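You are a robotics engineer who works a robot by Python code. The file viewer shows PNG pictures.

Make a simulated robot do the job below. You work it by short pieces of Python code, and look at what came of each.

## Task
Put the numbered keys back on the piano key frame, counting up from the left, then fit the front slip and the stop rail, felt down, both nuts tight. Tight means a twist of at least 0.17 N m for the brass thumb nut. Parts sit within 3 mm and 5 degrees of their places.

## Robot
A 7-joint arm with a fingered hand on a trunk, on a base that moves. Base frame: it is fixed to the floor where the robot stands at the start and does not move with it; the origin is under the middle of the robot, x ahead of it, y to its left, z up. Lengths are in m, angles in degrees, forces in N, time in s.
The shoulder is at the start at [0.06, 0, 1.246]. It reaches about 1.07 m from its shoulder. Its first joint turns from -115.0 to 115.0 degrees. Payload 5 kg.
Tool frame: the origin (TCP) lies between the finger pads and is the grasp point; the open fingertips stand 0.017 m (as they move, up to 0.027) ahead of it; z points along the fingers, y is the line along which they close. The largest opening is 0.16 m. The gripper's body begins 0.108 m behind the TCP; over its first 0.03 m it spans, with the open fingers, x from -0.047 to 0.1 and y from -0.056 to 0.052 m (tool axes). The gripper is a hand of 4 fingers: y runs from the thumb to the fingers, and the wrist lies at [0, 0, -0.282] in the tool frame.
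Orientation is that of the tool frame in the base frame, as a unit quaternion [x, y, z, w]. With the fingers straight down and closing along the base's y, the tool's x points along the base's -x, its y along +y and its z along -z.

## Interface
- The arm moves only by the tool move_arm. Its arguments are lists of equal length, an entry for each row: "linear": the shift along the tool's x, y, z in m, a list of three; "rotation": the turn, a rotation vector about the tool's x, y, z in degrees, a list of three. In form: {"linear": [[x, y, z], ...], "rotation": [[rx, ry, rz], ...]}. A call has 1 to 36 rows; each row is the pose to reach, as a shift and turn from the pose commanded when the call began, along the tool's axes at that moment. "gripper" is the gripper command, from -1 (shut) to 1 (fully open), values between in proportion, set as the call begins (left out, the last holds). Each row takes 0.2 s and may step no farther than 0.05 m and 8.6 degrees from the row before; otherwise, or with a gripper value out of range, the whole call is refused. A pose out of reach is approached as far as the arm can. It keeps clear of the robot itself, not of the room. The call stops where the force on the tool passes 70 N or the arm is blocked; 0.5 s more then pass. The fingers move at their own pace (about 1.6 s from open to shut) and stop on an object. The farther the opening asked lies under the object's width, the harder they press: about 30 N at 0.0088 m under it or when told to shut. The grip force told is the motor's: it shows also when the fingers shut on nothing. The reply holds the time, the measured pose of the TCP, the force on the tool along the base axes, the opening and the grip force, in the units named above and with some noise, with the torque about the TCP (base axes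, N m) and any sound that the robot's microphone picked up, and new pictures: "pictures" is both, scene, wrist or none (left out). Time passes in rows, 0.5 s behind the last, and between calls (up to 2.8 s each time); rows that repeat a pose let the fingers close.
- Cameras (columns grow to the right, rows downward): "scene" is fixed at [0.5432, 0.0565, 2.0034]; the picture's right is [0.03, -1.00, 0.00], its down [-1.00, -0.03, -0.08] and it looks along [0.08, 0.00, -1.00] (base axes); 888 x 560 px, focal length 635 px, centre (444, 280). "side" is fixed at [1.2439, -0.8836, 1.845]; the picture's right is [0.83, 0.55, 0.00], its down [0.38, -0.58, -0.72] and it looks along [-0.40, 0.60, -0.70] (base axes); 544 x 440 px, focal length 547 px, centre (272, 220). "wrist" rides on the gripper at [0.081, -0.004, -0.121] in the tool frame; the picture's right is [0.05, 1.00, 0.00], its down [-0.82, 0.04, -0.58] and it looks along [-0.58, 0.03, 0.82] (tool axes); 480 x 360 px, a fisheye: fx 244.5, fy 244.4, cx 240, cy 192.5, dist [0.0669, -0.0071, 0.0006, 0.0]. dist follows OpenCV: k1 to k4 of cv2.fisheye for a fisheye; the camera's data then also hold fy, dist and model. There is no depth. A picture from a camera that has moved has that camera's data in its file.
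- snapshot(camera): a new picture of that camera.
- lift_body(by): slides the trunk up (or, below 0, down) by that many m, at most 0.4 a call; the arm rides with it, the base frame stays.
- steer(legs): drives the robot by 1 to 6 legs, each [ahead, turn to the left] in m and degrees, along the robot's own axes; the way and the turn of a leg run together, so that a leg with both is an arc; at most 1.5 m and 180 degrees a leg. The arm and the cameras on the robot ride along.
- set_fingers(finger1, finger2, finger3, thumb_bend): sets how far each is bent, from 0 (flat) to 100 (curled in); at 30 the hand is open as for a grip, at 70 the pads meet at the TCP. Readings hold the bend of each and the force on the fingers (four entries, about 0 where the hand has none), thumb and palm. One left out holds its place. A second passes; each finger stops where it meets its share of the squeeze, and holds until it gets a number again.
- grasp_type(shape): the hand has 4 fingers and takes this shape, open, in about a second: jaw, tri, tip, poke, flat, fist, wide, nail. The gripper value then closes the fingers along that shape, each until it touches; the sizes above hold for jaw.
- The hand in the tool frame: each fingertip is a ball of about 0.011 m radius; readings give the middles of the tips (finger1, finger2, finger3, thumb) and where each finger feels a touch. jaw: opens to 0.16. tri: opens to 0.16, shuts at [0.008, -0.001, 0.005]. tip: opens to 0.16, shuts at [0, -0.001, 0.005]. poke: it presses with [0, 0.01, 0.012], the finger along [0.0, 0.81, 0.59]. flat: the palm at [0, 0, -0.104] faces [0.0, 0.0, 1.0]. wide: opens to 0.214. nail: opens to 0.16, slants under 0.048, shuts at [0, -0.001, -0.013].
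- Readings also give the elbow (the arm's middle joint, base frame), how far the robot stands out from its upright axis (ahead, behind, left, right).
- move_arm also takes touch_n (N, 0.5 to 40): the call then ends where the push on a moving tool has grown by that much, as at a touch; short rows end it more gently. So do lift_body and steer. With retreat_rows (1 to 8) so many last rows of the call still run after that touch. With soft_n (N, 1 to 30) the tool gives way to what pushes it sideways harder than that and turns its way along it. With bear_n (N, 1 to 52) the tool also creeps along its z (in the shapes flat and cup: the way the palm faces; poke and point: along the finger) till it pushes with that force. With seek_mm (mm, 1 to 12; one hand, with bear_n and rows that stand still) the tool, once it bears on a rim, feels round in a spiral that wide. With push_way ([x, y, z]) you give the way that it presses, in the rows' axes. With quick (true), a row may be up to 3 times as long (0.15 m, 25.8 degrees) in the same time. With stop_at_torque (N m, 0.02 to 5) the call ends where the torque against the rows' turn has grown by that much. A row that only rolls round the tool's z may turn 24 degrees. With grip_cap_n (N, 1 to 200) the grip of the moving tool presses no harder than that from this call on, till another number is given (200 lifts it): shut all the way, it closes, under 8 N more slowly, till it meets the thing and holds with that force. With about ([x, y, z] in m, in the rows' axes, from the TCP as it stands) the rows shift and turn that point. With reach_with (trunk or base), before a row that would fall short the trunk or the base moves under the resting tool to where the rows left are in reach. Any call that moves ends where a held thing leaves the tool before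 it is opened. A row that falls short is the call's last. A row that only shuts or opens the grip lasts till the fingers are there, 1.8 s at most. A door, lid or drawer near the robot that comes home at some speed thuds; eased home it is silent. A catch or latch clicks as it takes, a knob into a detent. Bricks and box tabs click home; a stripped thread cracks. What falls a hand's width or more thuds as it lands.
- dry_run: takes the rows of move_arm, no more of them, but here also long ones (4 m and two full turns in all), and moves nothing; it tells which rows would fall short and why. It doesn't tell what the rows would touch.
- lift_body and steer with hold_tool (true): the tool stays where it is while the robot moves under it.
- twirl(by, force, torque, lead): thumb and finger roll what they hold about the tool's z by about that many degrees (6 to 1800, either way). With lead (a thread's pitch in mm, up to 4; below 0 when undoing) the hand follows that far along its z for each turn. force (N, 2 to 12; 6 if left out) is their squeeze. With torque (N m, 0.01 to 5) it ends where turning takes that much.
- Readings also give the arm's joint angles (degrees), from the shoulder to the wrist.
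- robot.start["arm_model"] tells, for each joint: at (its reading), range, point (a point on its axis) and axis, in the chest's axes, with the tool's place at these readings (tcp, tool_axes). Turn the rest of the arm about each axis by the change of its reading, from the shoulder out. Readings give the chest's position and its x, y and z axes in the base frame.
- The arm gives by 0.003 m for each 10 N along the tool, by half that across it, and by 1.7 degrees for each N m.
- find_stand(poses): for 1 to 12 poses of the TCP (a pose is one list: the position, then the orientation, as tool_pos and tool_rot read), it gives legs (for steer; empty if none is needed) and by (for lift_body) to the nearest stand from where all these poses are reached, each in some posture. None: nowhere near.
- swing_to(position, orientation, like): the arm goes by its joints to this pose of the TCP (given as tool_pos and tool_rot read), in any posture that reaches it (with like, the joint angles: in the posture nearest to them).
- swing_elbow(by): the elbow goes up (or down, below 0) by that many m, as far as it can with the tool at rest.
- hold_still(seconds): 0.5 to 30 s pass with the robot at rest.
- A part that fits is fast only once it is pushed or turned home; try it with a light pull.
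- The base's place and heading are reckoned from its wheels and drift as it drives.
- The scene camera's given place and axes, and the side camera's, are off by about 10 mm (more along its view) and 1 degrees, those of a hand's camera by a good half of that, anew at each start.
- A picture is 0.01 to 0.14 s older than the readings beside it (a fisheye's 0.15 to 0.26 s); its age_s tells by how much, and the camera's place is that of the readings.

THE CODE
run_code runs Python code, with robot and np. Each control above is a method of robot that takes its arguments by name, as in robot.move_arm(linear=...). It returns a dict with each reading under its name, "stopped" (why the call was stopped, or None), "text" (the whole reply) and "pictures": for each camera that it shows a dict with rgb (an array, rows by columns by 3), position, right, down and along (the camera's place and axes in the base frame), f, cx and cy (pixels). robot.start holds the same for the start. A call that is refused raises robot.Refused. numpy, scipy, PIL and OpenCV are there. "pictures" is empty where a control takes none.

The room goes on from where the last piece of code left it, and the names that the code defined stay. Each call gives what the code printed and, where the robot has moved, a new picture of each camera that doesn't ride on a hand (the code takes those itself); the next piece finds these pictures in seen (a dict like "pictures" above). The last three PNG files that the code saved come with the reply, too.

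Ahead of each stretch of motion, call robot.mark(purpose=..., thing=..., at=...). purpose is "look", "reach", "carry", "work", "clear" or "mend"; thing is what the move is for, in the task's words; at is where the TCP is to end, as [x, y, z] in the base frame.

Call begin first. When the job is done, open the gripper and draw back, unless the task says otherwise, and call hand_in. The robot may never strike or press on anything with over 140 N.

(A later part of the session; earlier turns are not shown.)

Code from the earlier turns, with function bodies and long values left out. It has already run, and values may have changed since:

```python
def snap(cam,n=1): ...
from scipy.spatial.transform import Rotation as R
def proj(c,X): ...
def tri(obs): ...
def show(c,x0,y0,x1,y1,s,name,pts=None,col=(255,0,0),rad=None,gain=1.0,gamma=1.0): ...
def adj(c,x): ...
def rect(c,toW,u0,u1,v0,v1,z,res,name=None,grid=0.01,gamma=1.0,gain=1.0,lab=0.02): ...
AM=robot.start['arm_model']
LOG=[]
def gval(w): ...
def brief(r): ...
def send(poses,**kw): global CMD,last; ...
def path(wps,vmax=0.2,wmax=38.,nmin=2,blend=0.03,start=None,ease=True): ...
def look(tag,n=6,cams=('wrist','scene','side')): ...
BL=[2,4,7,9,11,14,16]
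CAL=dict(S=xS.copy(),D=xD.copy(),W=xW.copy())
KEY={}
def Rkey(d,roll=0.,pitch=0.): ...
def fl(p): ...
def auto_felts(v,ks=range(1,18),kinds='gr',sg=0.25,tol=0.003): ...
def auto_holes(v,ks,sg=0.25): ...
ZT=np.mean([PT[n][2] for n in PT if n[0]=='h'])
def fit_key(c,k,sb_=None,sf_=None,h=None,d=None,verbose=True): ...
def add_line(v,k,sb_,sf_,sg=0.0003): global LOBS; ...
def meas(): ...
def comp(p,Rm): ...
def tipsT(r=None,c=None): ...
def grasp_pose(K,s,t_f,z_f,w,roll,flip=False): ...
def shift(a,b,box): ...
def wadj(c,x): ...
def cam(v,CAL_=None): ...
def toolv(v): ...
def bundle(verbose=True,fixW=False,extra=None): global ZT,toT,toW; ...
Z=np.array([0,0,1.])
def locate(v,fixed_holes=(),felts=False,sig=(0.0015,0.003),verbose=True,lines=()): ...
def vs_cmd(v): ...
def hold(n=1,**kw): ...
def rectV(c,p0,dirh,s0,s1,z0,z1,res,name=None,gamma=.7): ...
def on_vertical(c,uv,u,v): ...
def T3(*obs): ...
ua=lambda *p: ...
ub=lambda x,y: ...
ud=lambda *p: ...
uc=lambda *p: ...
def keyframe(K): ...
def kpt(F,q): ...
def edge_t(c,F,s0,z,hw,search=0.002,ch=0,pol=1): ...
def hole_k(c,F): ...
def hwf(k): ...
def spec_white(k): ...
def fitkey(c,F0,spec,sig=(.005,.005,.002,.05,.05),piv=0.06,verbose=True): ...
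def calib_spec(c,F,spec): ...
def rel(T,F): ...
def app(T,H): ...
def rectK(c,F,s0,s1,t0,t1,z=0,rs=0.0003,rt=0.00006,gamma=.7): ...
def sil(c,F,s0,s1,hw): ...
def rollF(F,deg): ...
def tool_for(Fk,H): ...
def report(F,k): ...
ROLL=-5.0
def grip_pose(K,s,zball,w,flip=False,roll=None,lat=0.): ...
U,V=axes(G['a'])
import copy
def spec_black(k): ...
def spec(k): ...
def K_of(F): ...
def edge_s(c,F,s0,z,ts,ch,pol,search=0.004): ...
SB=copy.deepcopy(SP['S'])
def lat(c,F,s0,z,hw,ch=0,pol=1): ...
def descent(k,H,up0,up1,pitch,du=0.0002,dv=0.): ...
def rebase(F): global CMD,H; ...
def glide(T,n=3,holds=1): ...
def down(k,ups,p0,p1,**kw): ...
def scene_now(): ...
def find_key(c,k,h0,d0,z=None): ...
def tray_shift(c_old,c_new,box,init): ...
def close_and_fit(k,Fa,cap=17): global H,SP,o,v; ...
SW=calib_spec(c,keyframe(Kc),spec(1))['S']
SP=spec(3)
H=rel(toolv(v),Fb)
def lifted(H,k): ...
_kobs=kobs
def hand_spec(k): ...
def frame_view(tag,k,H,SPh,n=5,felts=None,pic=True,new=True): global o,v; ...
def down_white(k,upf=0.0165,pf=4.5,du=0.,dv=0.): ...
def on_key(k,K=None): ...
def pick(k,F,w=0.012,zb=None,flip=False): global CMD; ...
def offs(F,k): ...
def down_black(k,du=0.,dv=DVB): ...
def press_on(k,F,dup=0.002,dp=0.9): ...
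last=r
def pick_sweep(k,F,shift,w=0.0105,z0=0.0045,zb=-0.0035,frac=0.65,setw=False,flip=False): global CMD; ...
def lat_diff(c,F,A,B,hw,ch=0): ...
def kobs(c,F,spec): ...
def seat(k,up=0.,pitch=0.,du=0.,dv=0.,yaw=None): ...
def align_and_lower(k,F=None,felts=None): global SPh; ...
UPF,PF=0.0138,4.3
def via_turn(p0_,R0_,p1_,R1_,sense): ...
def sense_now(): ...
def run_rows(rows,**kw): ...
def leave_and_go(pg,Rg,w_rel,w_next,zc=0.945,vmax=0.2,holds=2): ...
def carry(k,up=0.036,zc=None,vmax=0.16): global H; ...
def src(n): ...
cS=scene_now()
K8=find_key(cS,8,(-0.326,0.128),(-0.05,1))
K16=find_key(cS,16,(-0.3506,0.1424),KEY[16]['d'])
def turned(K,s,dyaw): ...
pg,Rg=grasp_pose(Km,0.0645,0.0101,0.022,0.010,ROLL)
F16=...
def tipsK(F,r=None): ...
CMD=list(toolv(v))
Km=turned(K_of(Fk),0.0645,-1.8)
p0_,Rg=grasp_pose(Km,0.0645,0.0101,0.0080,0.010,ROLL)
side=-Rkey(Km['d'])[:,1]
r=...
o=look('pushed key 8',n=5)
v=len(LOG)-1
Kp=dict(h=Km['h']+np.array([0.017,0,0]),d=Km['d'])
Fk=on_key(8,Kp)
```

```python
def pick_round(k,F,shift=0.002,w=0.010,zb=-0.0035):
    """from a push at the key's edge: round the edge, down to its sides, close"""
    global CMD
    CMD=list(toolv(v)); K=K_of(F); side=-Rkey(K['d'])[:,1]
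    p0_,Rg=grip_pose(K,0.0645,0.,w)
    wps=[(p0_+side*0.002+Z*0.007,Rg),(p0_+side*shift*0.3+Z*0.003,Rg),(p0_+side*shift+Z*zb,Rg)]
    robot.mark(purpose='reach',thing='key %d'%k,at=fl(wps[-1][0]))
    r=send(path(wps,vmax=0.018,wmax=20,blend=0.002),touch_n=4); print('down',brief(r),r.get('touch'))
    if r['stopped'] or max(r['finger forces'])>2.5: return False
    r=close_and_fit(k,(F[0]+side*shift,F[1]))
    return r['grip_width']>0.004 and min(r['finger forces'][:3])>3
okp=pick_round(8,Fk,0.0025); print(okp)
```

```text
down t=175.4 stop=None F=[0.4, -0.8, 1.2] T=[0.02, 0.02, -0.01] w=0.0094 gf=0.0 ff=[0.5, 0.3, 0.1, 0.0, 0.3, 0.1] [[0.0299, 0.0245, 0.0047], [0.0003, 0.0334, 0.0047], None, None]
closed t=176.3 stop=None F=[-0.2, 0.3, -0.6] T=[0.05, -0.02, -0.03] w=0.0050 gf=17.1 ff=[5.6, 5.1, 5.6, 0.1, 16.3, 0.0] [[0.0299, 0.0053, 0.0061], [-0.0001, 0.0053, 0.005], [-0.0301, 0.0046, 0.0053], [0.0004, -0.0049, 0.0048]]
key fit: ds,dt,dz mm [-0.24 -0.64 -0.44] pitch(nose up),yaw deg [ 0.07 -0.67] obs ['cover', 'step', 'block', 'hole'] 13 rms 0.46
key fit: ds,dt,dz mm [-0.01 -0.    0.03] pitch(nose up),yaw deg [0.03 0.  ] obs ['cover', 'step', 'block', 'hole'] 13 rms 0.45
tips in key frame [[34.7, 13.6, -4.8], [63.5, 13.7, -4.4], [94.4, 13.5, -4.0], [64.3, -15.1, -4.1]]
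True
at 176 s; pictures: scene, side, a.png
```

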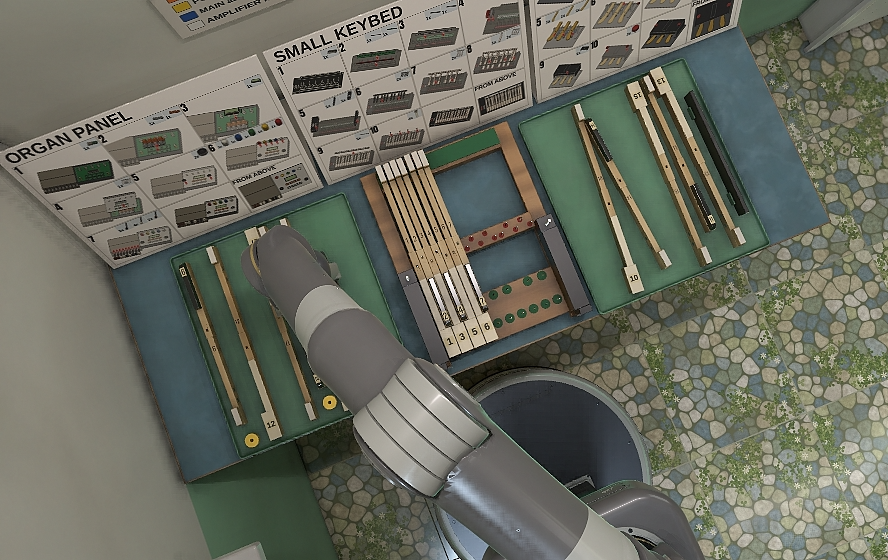

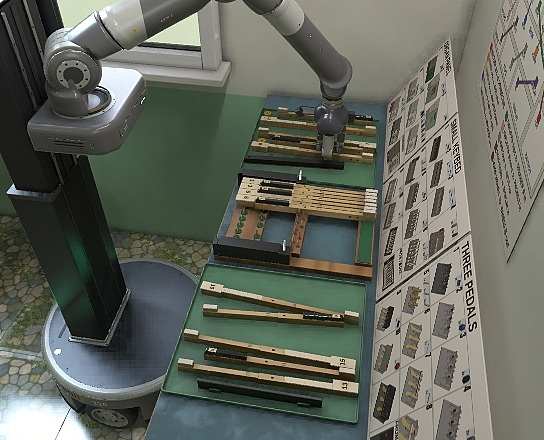

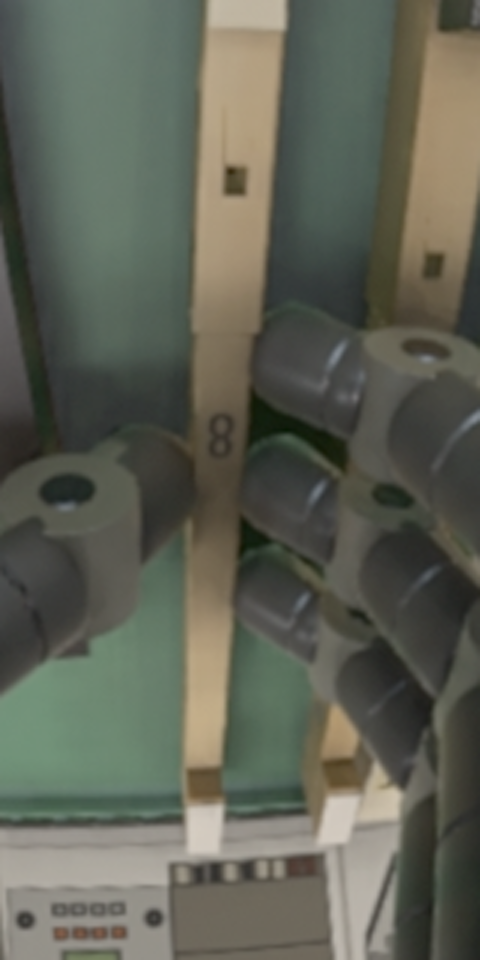

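```python
r=carry(8,up=0.035)
F,ok=align_and_lower(8); print(ok)
```

```text
carried 19 t=180.4 stop=None F=[0.9, -0.4, -0.3] T=[0.0, -0.05, -0.02] w=0.0054 gf=16.9 ff=[5.9, 5.3, 6.0, 0.0, 17.2, 0.0]
view 68 ['r9', 'r10', 'r11', 'r12', 'r13', 'r14', 'r15', 'r16', 'r17'] rms px 0.05 corr mm [0.1 1.2 0. ] deg [ 0.04 -0.02  0.08]
true-cmd mm [ 2.2 -0.9 -1.4] deg [-0.12 -0.04 -0.25]
key fit: ds,dt,dz mm [0.14 0.31 0.87] pitch(nose up),yaw deg [ 0.05 -0.04] obs ['cover', 'block', 'hole'] 2 rms 0.53
hole foot off pin (u,v,up) mm [ 1.61 -1.34 34.63] front off pin [ 1.11 -1.34 35.05]
view 69 ['r9', 'r10', 'r11', 'r12', 'r13', 'r14', 'r15', 'r16', 'r17'] rms px 0.05 corr mm [-0.1  0.2  1.9] deg [ 0.01 -0.03  0.08]
true-cmd mm [-1.   0.3  1.4] deg [0.08 0.06 0.23]
key fit: ds,dt,dz mm [-0.04  0.02  0.23] pitch(nose up),yaw deg [0.11 0.08] obs ['cover', 'block', 'hole'] 2 rms 0.40
hole foot off pin (u,v,up) mm [-0.75  0.2  27.96] front off pin [ 0.29  0.21 27.26]
STOPPED stopped in row 10: the force on the tool changed by as much as was asked; the commanded pose now lies on the row's line, as far along as the tool got
lowered t=184.3 stop=stopped in row 10: the force on the tool changed by as much as was asked; the commanded pose now lies on the row's line, as far along as the tool got F=[-0.2, -0.3, 0.4] T=[0.0, 0.04, -0.01] w=0.0054 gf=16.9 ff=[7.3, 5.8, 5.9, 0.0, 17.8, 0.0]
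view 70 ['r9', 'r10', 'r11', 'r12', 'r13', 'r14', 'r15', 'r16', 'r17'] rms px 0.05 corr mm [ 0.1  2.2 -0.9] deg [0.04 0.01 0.02]
true-cmd mm [ 0.   2.3 -0.8] deg [0.04 0.01 0.02]
key fit: ds,dt,dz mm [ 0.09 -0.17  0.71] pitch(nose up),yaw deg [0.47 0.1 ] obs ['cover', 'block', 'hole'] 2 rms 0.47
hole foot off pin (u,v,up) mm [ 0.01  0.26 14.6 ] front off pin [-0.02  0.55  5.34]
True
at 184 s; pictures: scene, side, a.png
```

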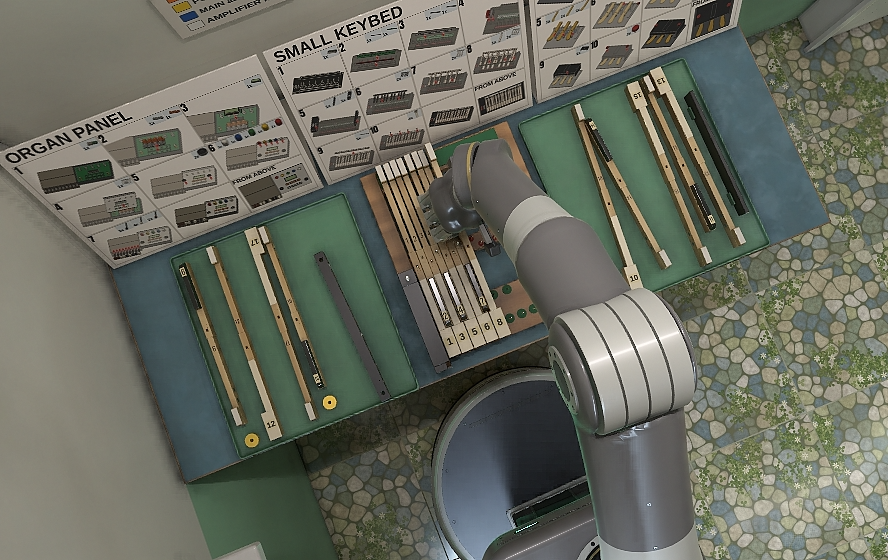

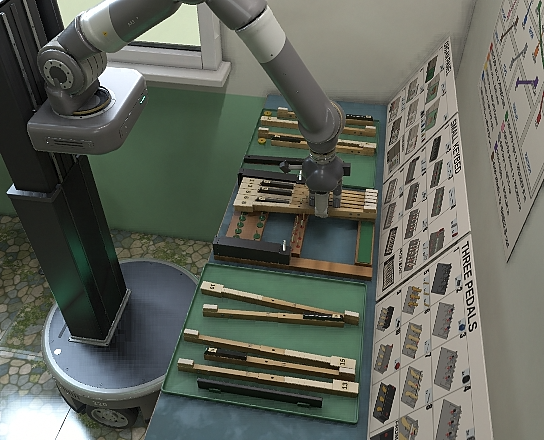

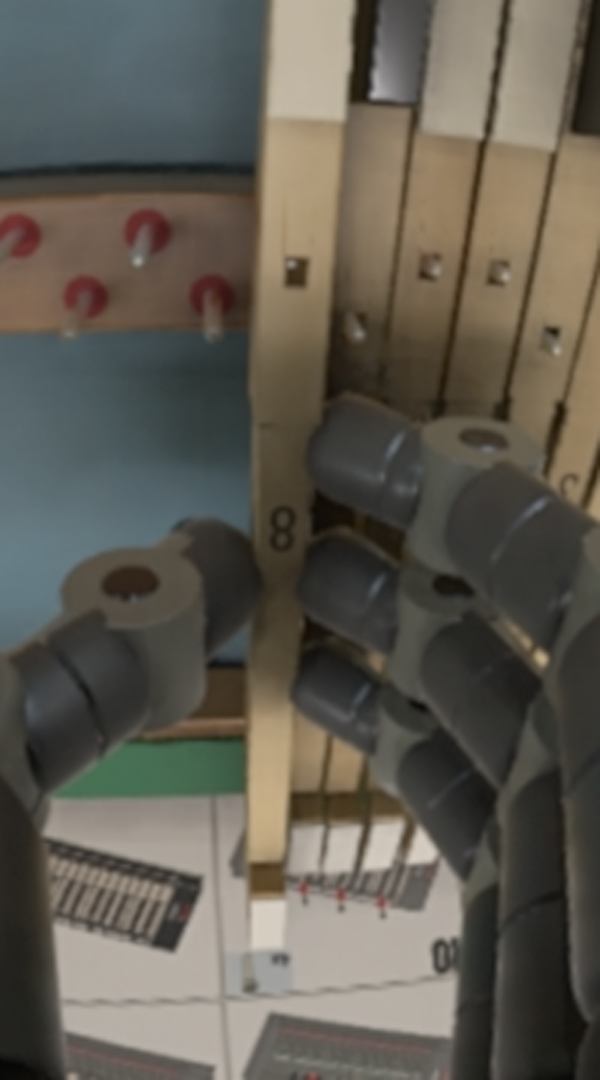

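```python
for i,o_ in enumerate(LOG):
    p_,R_=o_['cmd']
    if R_[:,0]@V>0.5: print(i,o_['tag'],np.round(toT(p_)*1000),o_['r']['joint angles'])
cS=scene_now(); cD=adj(snap('side',3),CAL['D'])
K9=find_key(cS,9,KEY[9]['h'][:2],KEY[9]['d'])
# poster corners (between SMALL KEYBED and the next posters)
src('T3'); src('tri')
show(cS,0,30,400,300,2,'a.png'); show(cD,340,20,544,440,2,'b.png')
```

```text
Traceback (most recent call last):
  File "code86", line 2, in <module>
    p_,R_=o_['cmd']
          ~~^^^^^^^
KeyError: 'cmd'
at 184 s; pictures: none, as the robot has not moved
```

```python
for i,o_ in enumerate(LOG):
    if 'cmd' not in o_: continue
    p_,R_=o_['cmd']
    if R_[:,0]@V>0.5: print(i,o_['tag'],np.round(toT(p_)*1000),o_['r']['joint angles'])
cS=scene_now(); cD=adj(snap('side',3),CAL['D'])
K9=find_key(cS,9,KEY[9]['h'][:2],KEY[9]['d'])
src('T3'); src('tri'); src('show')
show(cS,0,30,400,300,2,'a.png'); show(cD,340,20,544,440,2,'b.png')
```

```text
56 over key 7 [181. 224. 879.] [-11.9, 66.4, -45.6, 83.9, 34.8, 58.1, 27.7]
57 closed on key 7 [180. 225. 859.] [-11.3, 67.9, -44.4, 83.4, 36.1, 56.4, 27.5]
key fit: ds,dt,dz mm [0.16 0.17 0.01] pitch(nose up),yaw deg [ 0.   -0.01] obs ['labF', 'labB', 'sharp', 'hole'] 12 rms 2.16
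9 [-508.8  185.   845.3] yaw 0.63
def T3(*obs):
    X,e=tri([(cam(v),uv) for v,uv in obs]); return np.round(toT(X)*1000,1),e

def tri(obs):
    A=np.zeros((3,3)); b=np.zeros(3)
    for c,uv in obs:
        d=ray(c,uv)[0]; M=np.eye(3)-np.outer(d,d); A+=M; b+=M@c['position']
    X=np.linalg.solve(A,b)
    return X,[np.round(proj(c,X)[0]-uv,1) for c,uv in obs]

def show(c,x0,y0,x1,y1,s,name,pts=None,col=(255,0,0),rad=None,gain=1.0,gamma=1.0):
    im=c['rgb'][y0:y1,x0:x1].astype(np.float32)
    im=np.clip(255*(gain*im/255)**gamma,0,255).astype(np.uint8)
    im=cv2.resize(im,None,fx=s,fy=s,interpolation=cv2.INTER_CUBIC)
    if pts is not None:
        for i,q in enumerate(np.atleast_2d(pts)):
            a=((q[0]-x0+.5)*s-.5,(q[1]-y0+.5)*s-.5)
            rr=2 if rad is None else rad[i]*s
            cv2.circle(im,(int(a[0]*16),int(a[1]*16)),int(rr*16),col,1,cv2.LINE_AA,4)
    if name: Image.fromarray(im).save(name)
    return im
at 184 s; pictures: a.png, b.png
```

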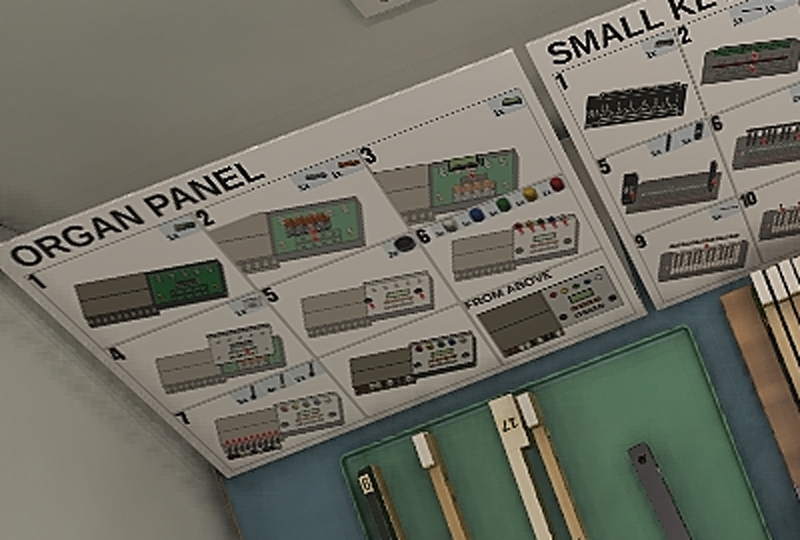

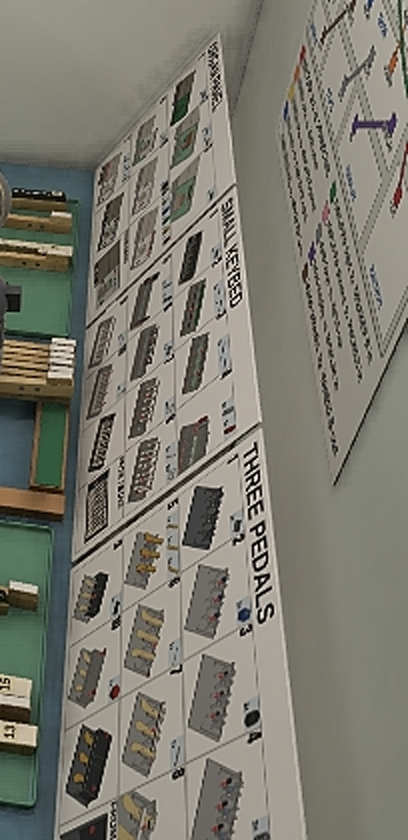

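```python
for a_,b_ in (((256.3,53.8),(457,112.3)),((323.3,187.3),(383,182.3)),((114,268),(387,104))):
    X,e=tri([(cS,a_),(cD,b_)]); print(np.round(toT(X)*1000),e)
KEY[9]=K9
pg,Rg=grip_pose(KEY[9],-0.078,0.0085,0.012)
for q in ([0.1,0,-0.108],[0.1,0,-0.138],[0.13,0,-0.14],[0.081,0,-0.121]): print(np.round(toT(pg+Rg@np.array(q))*1000))
print(robot.find_stand(poses=[fl(pg)+fl(R.from_matrix(Rg).as_quat())]))
```

```text
[-219.  512. 1081.] [array([0.4, 0.6]), array([ 0.4, -0.2])]
[-220.  361.  829.] [array([-0.3, -0.4]), array([-0.3,  0.1])]
[-635.  359.  832.] [array([0.2, 0.3]), array([ 0.2, -0.1])]
[-520.  363.  966.]
[-523.  363.  996.]
[-523.  393.  998.]
[-521.  344.  979.]
{'stopped': None, 'text': 'legs: [[0.0, -90.0], [-0.3, 0.0], [0.0, 105.0]]\nby: -0.1', 'legs': [[0.0, -90.0], [-0.3, 0.0], [0.0, 105.0]], 'by': -0.1, 'pictures': {}}
at 184 s; pictures: scene, side
```

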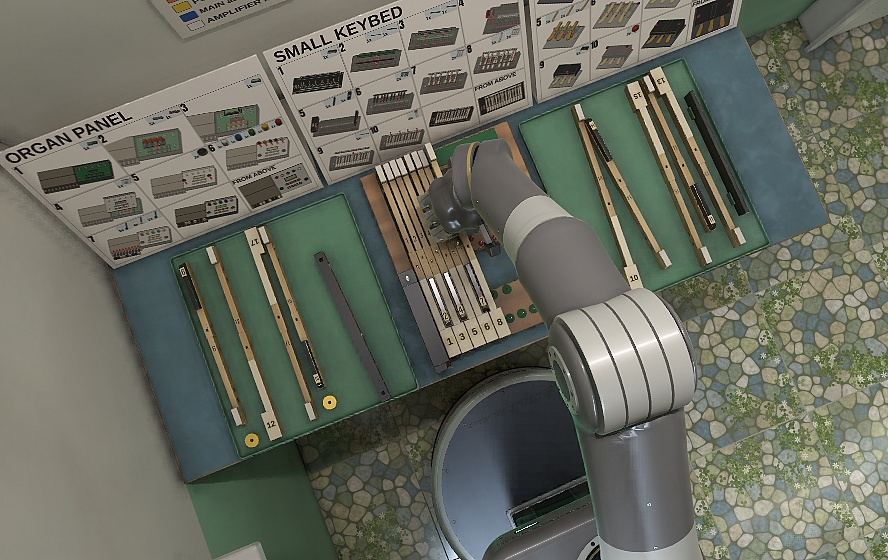

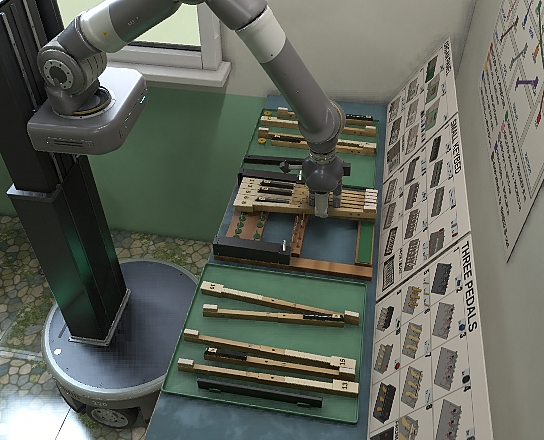

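```python
def dry(poses):
    pc,Rc=CMD
    lin=[[float(a) for a in Rc.T@(p-pc)] for p,_ in poses]
    rot=[[float(a) for a in R.from_matrix(Rc.T@Rm).as_rotvec(degrees=True)] for _,Rm in poses]
    return robot.dry_run(linear=lin,rotation=rot)['text']
print({k_:last[k_] for k_ in last if k_ not in('pictures','text')})
print(AM)
CMD=list(toolv(v))
a=np.r_[CMD[0][:2],0.945]; b=np.r_[pg[:2],0.945]
print(dry([(a,CMD[1])]+via_turn(a,CMD[1],b,Rg,sense_now())+[(b,Rg),(pg,Rg)]))
```

```text
{'stopped': "stopped in row 10: the force on the tool changed by as much as was asked; the commanded pose now lies on the row's line, as far along as the tool got", 'time_s': 184.3, 'tool_pos': [0.7743, 0.0417, 0.8931], 'tool_rot': [-0.208, 0.976, 0.059, 0.022], 'contact_force': [-0.2, -0.3, 0.4], 'wrist_torque': [0.0, 0.04, -0.01], 'grip_width': 0.0054, 'gripper_force': 16.9, 'shape': 'jaw', 'bend': [69.0, 69.0, 69.0, 69.0], 'finger forces': [7.3, 5.8, 5.9, 0.0, 17.8, 0.0], 'fingertips': [[0.0294, 0.0135, 0.0058], [0.0007, 0.0133, 0.0061], [-0.0302, 0.0128, 0.0057], [0.0003, -0.0154, 0.0033]], 'touch': [[0.0307, 0.0054, 0.007], [-0.0006, 0.0052, 0.0049], [-0.0297, 0.0054, 0.0055], [0.0002, -0.0062, 0.0046]], 'joint angles': [6.3, 48.4, 2.3, 97.0, -0.3, 36.4, -110.8], 'elbow': [0.5329, -0.0924, 1.4736], "joints allow a turn about the tool's z of": [340.0, -100.0], 'trunk travel left (down, up)': [-0.855, 0.135], 'robot x, y, heading': [0.1787, -0.2201, 25.0], 'stands out': [0.693, 0.302, 0.345, 0.345], 'chest position': [0.1805, -0.219, 1.2465], 'chest axes': [[0.9059, 0.4236, -0.0001], [-0.4236, 0.9059, -0.0001], [0.0001, 0.0001, 1.0]], 'stopped in row 10': "the force on the tool changed by as much as was asked; the commanded pose now lies on the row's line, as far along as the tool got"}
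{'at': [13.93, 20.3, -9.03, 115.91, -9.0, 51.38, -129.18], 'range': [[-112.0, 112.0], [-18.0, 155.0], [-147.0, 147.0], [2.0, 147.0], [-164.0, 164.0], [-164.0, 164.0], [-172.0, 172.0]], 'point': [[0.0599, 0.0, -0.0999], [0.0599, 0.0, 0.0001], [0.099, -0.0097, 0.1089], [0.2243, -0.0472, 0.3494], [0.3301, -0.0945, 0.2865], [0.4978, -0.1749, 0.0945], [0.4979, -0.1749, 0.0245]], 'axis': [[0.0, 0.0, -1.0], [0.2407, 0.9706, 0.0], [0.3367, -0.0835, 0.9379], [0.3805, 0.9232, -0.0544], [0.6276, -0.301, -0.718], [0.5473, 0.6714, -0.4996], [0.0005, 0.0004, -1.0]], 'slides': [False, False, False, False, False, False, False], 'tcp': [0.498, -0.1748, -0.1872], 'tool_axes': [[-1.0, 0.0, -0.0005], [0.0, 1.0, 0.0004], [0.0005, 0.0004, -1.0]]}
would fall short: row 3, 4 (row 3: the arm is stretched; short by 0.052 m and 18.0 degrees; no clear posture reaches the last pose from here; it does with the base 0.2 m ahead and 0.0 to the left; it does with the tool turned by [28.0, -11.0, 2.0] degrees about the base axes; with reach_with the robot looks for a place from which the rows are in reach)
fingertips at the last pose, as now bent (base frame): [[0.659, 0.519, 0.855], [0.632, 0.506, 0.855], [0.605, 0.494, 0.855], [0.621, 0.532, 0.855]]
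at 184 s; pictures: scene, side
```

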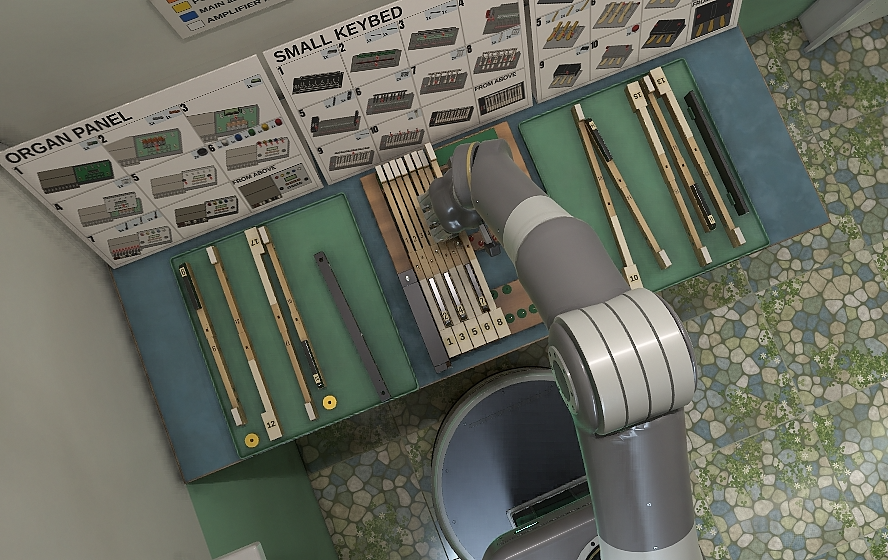

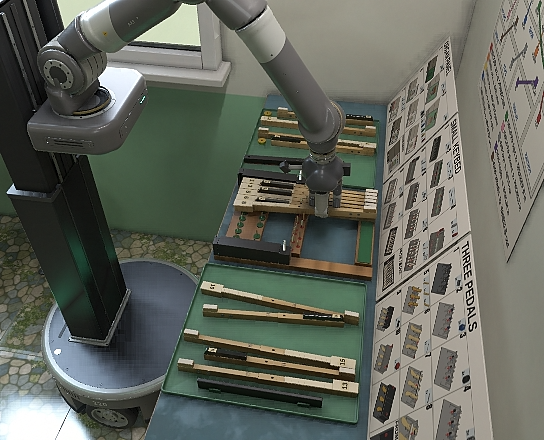

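```python
print(SB); print(SW); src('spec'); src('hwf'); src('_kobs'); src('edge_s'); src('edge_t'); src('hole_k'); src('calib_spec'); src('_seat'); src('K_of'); print(UPF,PF)
pg,Rg=grip_pose(KEY[9],0.0505,-0.0035,0.0125)
b=np.r_[pg[:2],0.945]
print(dry([(a,CMD[1])]+via_turn(a,CMD[1],b,Rg,sense_now())+[(b,Rg),(pg,Rg)]))
im=rect(cS,toW,-0.55,-0.43,0.04,0.22,0.8386,0.0002,'a.png',gamma=.85)
```

```text
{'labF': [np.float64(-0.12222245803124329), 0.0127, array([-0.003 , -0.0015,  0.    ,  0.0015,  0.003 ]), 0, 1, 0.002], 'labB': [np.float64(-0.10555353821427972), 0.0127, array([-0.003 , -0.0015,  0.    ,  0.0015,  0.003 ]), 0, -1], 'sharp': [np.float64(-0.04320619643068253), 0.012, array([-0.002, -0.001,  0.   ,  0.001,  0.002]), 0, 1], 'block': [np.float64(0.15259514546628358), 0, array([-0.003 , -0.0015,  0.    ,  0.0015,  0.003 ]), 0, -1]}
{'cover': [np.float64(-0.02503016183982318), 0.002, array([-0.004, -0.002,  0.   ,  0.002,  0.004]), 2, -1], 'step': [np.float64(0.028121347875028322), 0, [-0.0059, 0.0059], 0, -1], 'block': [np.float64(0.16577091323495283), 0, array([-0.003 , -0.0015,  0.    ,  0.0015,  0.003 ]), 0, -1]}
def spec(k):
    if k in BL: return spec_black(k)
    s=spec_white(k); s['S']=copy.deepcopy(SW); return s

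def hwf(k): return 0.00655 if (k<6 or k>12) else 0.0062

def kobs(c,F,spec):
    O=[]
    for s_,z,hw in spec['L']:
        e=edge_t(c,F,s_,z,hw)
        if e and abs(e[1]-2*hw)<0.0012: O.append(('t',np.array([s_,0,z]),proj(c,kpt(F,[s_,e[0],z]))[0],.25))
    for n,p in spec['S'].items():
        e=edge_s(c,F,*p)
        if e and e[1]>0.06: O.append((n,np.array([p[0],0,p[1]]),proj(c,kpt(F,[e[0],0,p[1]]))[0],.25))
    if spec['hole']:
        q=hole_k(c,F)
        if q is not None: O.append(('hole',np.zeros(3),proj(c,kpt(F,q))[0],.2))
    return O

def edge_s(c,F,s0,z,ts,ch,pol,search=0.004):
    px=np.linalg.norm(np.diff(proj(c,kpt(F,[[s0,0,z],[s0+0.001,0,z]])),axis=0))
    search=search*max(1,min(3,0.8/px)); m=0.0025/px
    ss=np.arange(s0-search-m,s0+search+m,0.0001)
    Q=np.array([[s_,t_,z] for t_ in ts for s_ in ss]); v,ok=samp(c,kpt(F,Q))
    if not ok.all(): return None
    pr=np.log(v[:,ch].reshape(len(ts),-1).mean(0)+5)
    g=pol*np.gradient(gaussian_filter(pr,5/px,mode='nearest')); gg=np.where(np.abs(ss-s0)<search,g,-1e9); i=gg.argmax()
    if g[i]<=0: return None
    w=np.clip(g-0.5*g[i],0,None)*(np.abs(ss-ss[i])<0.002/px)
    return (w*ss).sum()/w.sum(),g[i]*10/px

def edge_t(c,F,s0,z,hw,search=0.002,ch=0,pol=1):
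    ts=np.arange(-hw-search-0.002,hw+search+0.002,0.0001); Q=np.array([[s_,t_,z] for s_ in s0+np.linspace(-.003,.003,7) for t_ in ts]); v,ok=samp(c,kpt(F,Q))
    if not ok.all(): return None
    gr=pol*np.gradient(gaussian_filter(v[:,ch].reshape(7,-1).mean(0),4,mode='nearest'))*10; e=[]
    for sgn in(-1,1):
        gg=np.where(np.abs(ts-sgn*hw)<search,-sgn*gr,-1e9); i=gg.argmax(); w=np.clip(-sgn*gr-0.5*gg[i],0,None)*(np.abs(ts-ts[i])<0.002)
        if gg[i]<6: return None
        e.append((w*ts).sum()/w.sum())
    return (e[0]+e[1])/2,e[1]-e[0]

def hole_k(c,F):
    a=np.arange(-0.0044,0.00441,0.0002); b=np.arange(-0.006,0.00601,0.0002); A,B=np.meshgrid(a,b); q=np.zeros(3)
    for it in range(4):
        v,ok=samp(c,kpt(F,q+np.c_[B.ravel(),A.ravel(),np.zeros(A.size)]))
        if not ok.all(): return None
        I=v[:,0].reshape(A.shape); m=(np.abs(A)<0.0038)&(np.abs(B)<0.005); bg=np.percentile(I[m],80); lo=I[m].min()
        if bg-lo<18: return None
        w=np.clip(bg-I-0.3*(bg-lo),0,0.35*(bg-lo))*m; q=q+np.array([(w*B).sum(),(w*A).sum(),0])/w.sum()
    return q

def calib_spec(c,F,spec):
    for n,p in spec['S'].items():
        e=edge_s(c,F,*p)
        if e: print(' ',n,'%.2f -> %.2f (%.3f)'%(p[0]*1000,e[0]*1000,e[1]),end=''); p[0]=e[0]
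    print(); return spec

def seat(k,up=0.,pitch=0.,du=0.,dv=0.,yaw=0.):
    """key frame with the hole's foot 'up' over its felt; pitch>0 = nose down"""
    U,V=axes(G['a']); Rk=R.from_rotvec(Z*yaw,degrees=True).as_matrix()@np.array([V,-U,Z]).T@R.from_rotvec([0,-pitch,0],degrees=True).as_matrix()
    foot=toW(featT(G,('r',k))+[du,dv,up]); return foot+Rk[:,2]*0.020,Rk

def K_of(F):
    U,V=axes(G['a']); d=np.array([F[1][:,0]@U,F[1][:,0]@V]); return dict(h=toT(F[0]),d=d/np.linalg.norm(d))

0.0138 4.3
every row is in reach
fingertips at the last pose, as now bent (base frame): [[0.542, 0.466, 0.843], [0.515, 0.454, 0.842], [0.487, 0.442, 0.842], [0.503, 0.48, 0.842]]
at 184 s; pictures: scene, side, a.png
```

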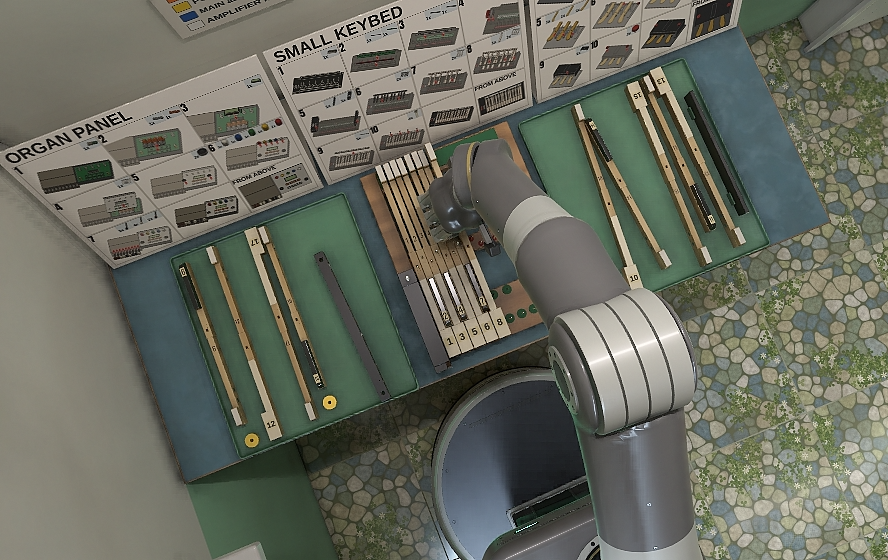

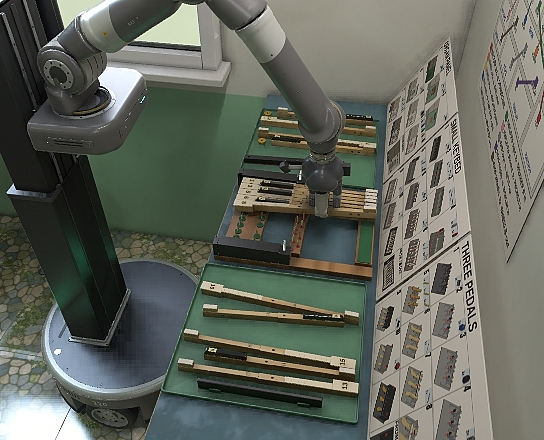

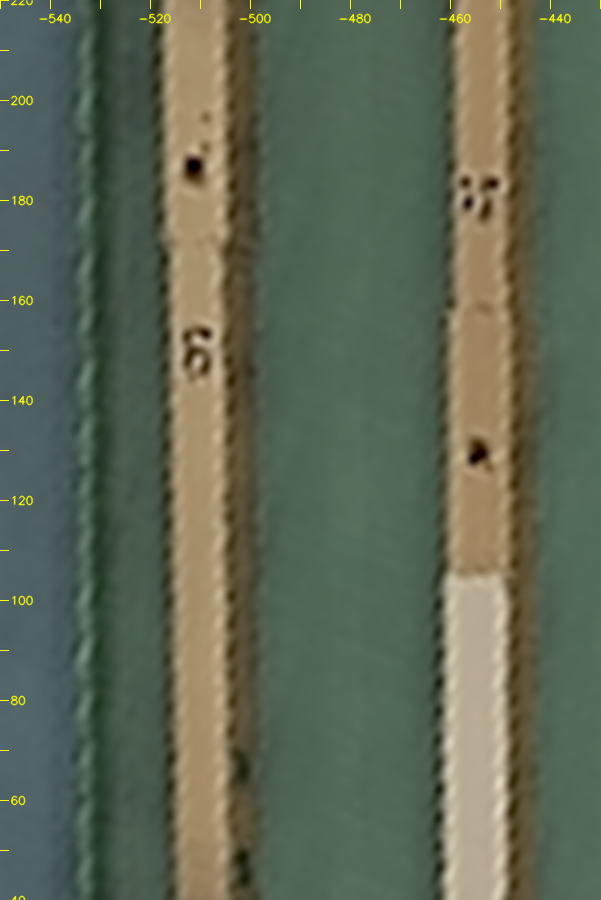

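```python
BACK={9}
def FR(k): return k in BL and k not in BACK
def SG(k): return -0.078 if FR(k) else (0.0505 if k in BL else 0.0645)
SBB={'sharp':[-0.043,0.,np.linspace(-.002,.002,5),0,1],'step':[0.02812-0.01395,0,[-0.0059,0.0059],0,-1],'block':[0.16577-0.01395,0,np.linspace(-.003,.003,5),0,-1]}
def spec_h(k):
    if k in BACK: return dict(L=[(s_,0,hwf(k)) for s_ in(-0.033,-0.026,-0.019,-0.012,0.006)]+[(s_,0,0.0052) for s_ in np.arange(0.101,0.147,0.009)],S=copy.deepcopy(SBB),hole=True)
    return spec(k)
def hand_spec(k):
    s=spec_h(k); s['L']=s['L'][:2] if FR(k) else []; s['S'].pop('step',None); s['hw']=hwf(k); return s
def kobs(c,F,spec):
    O=_kobs(c,F,spec)
    if 'block' in spec['S']:
        sb_=spec['S']['block'][0]; e=edge_s(c,F,*spec['S']['block'])
        near='labF' not in spec['S']
        if e:
            s0=e[0]; g_=0.004 if near else 0.008; off=np.array([0.1 if near else 0.2,0])
            for A,B,z_,ch in (([(s0-g_*a,0) for a in(1,1.3,1.6)],[(s0,z_) for z_ in(0.003,0.004,0.005)],0.002,0),([(s0+g_*a,0.0135) for a in(1,1.4,1.8)],[(s0,z_) for z_ in(0.006,0.007,0.008)],0.011,2)):
                t_=lat_diff(c,F,A,B,0.0052,ch)
                if t_ is not None: O.append(('t',np.array([sb_,0,z_]),proj(c,kpt(F,[s0,t_[0],z_]))[0]-off,.15+2*t_[1]))
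    return O
def on_key(k,K=None,SP=None):
    K=K or KEY[k]; F0=keyframe(K); SP=SP or spec_h(k); piv=SG(k)
    F=fitkey(cam(v),F0,SP,piv=piv,sig=(.004,.004,.002,.002,.015)); F=fitkey(cam(v),F,SP,piv=piv,sig=(.004,.004,.002,.001,.015),verbose=False)
    return F
def close_and_fit(k,Fa,cap=17):
    global v,o,H,SP
    SP=spec_h(k); piv=SG(k)
    r=hold(2,gripper=-1,grip_cap_n=cap); print('closed',brief(r),r.get('touch'))
    o=look('closed on key %d'%k,n=4,cams=('wrist',)); v=len(LOG)-1
    Fb=fitkey(cam(v),Fa,SP,piv=piv,sig=(.003,.003,.002,.004,.02)); H=rel(toolv(v),Fb)
    Fb=fitkey(cam(v),Fb,SP,piv=piv,sig=(.003,.003,.002,.004,.02)); H=rel(toolv(v),Fb)
    print('tips in key frame',np.round((np.array(r['fingertips'])-H[0])@H[1]*1000,1).tolist())
    show(cam(v),160,30,320,350,3,'a.png',gamma=.7); return r
def lifted(H,k):
    piv=np.array([-0.078,0,0.006]) if FR(k) else np.array([SG(k),0,-0.005])
    Rn=H[1]@R.from_rotvec([0,1.1 if FR(k) else -0.45,0],degrees=True).as_matrix()@R.from_rotvec([-1.2,0,0],degrees=True).as_matrix()
    return H[0]+H[1]@piv-Rn@piv,Rn
def frame_view(tag,k,H,SPh,n=5,felts=None,pic=True,new=True):
    global v,o
    if new: o=look(tag,n=n); v=len(LOG)-1
    locate(v,felts=felts or [(t_,j) for t_ in('gr' if FR(k) else 'r') for j in range(k+1,18)]); print(vs_cmd(v))
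    F=fitkey(cam(v),app(toolv(v),H),SPh,piv=SG(k),sig=(.001,.002,.0005,.03,.015)); report(F,k)
    if pic: show(cam(v),140,0,340,360,3,'a.png',gamma=.8)
    return F
def pick_sweep(k,F,shift,w=0.0105,z0=0.0045,zb=-0.0035,frac=0.65,setw=False,pre=0.):
    global CMD
    CMD=list(toolv(v)); K=K_of(F)
    p0_,Rg=grip_pose(K,SG(k),z0,w); side=-Rkey(K['d'])[:,1]
    p1_=p0_+side*shift*frac; p2_=p0_+side*shift+Z*(zb-z0); p0_=p0_+side*pre
    robot.mark(purpose='reach',thing='key %d'%k,at=fl(p2_))
    rows=path([(p0_+Z*0.005,Rg),(p0_,Rg)],vmax=0.035,wmax=20,blend=0.002)
    rows+=path([(p1_,Rg),(p2_,Rg)],vmax=0.014,blend=0.0015,start=(p0_,Rg))
    r=send(rows,touch_n=4,**(dict(gripper=gval(w)) if setw else {})); print('down',brief(r),r.get('touch'))
    if r['stopped'] or max(r['finger forces'])>2.5: return False
    r=close_and_fit(k,(F[0]+side*shift,F[1]))
    return r['grip_width']>0.004 and min(r['finger forces'][:3])>3
CMD=list(toolv(v)); THING,NEXT='key 8','key 9'
pg,Rg=grip_pose(KEY[9],SG(9),0.024,0.0125)
r=leave_and_go(pg,Rg,0.0125,0.0125)
o=look('over key 9',n=5); v=len(LOG)-1
sp=spec_h(9); sp['S'].pop('sharp'); Fk=on_key(9,SP=sp); print(tipsK(Fk))
sp=spec_h(9); calib_spec(cam(v),Fk,sp)
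show(cam(v),140,0,340,360,3,'a.png',gamma=.8)
```

```text
released t=186.0 stop=None F=[0.7, -0.5, 0.5] T=[-0.02, 0.03, -0.01] w=0.0129 gf=0.1 ff=[0.0, 0.0, 0.0, 0.1, 0.0, 0.0]
arrived 29 t=191.8 stop=None F=[0.1, -0.1, 1.4] T=[-0.01, -0.02, 0.04] w=0.0130 gf=0.0 ff=[0.0, 0.0, 0.0, 0.0, 0.0, 0.1] [-64.3, 80.1, -51.4, 52.3, 27.8, 82.1, 91.9]
key fit: ds,dt,dz mm [ 0.48 -0.4  -0.39] pitch(nose up),yaw deg [ 0.01 -0.97] obs ['step', 'block', 'hole'] 12 rms 0.35
[[20.2, 17.4, 25.9], [49.9, 17.5, 25.5], [80.9, 18.7, 26.1], [49.8, -17.6, 24.4]]
  sharp -43.00 -> -41.35 (0.175)  step 14.17 -> 14.19 (0.242)  block 151.82 -> 151.81 (0.206)
at 192 s; pictures: scene, side, a.png
```

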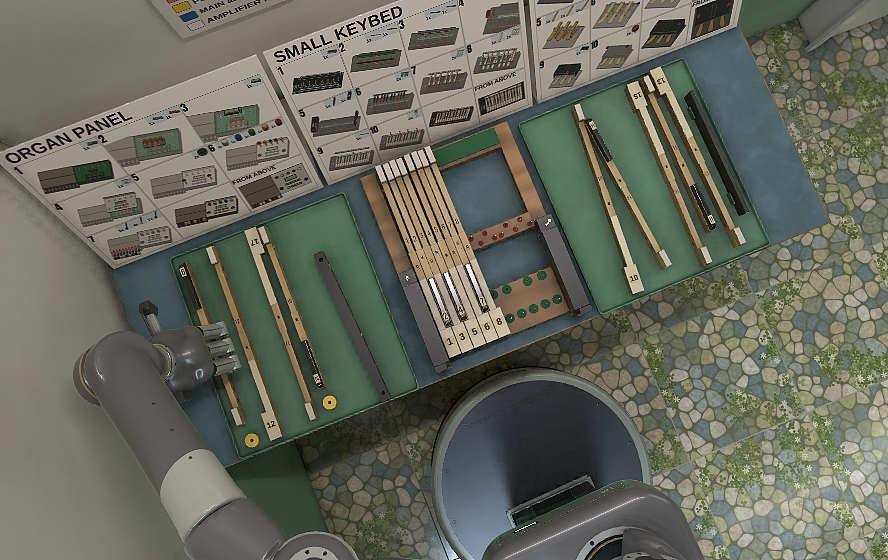

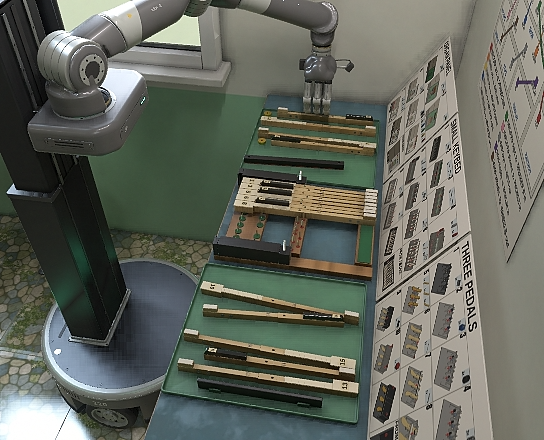

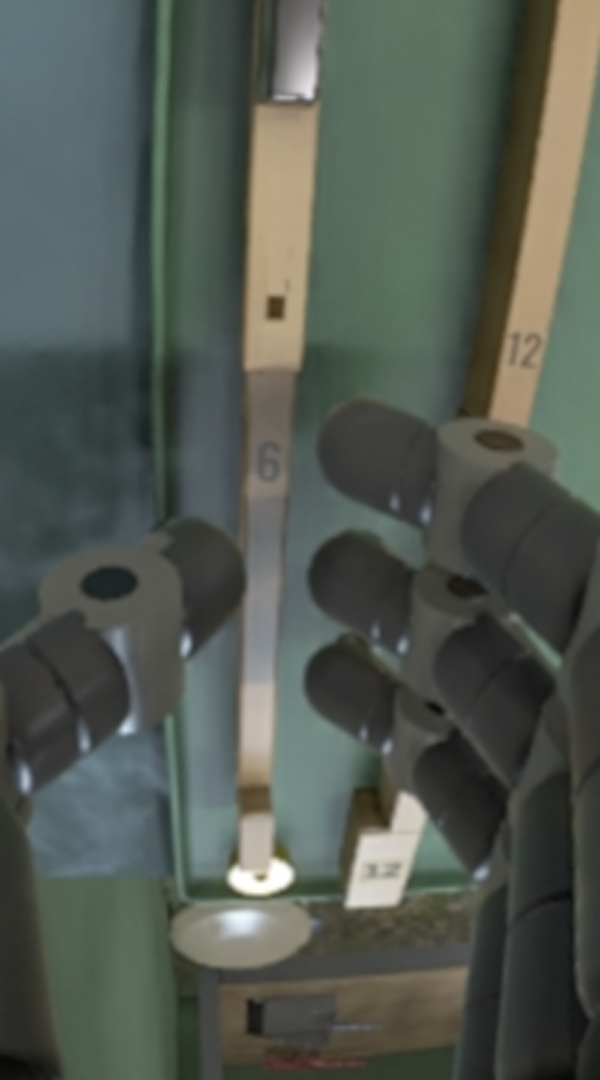

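```python
SBB['sharp'][0]=-0.04135
print('elbow',np.round(toT(np.array(last['elbow']))*1000))
okp=pick_sweep(9,Fk,-0.010,w=0.0125,pre=-0.0015); print(okp)
```

```text
elbow [-351. -196. 1286.]
down t=194.6 stop=None F=[0.5, -0.6, 0.5] T=[0.03, 0.0, 0.02] w=0.0131 gf=0.0 ff=[0.0, 0.0, 0.0, 0.0, 0.1, 0.1] None
closed t=195.7 stop=None F=[0.0, 1.3, -0.2] T=[0.0, 0.03, 0.03] w=0.0064 gf=16.9 ff=[4.3, 5.0, 5.0, 0.0, 14.6, 0.0] [[0.0299, 0.004, 0.0056], [0.0001, 0.0047, 0.0048], [-0.0314, 0.0054, 0.0046], [0.0002, -0.0052, 0.0048]]
key fit: ds,dt,dz mm [-1.25  0.32  0.77] pitch(nose up),yaw deg [-0.16  1.63] obs ['sharp', 'step', 'block', 'hole'] 12 rms 0.43
key fit: ds,dt,dz mm [ 0.01  0.   -0.03] pitch(nose up),yaw deg [-0.04 -0.  ] obs ['sharp', 'step', 'block', 'hole'] 12 rms 0.42
tips in key frame [[20.8, 14.1, -4.1], [51.3, 13.2, -4.7], [81.2, 12.7, -4.8], [50.0, -15.4, -5.6]]
True
at 196 s; pictures: scene, side, a.png
```

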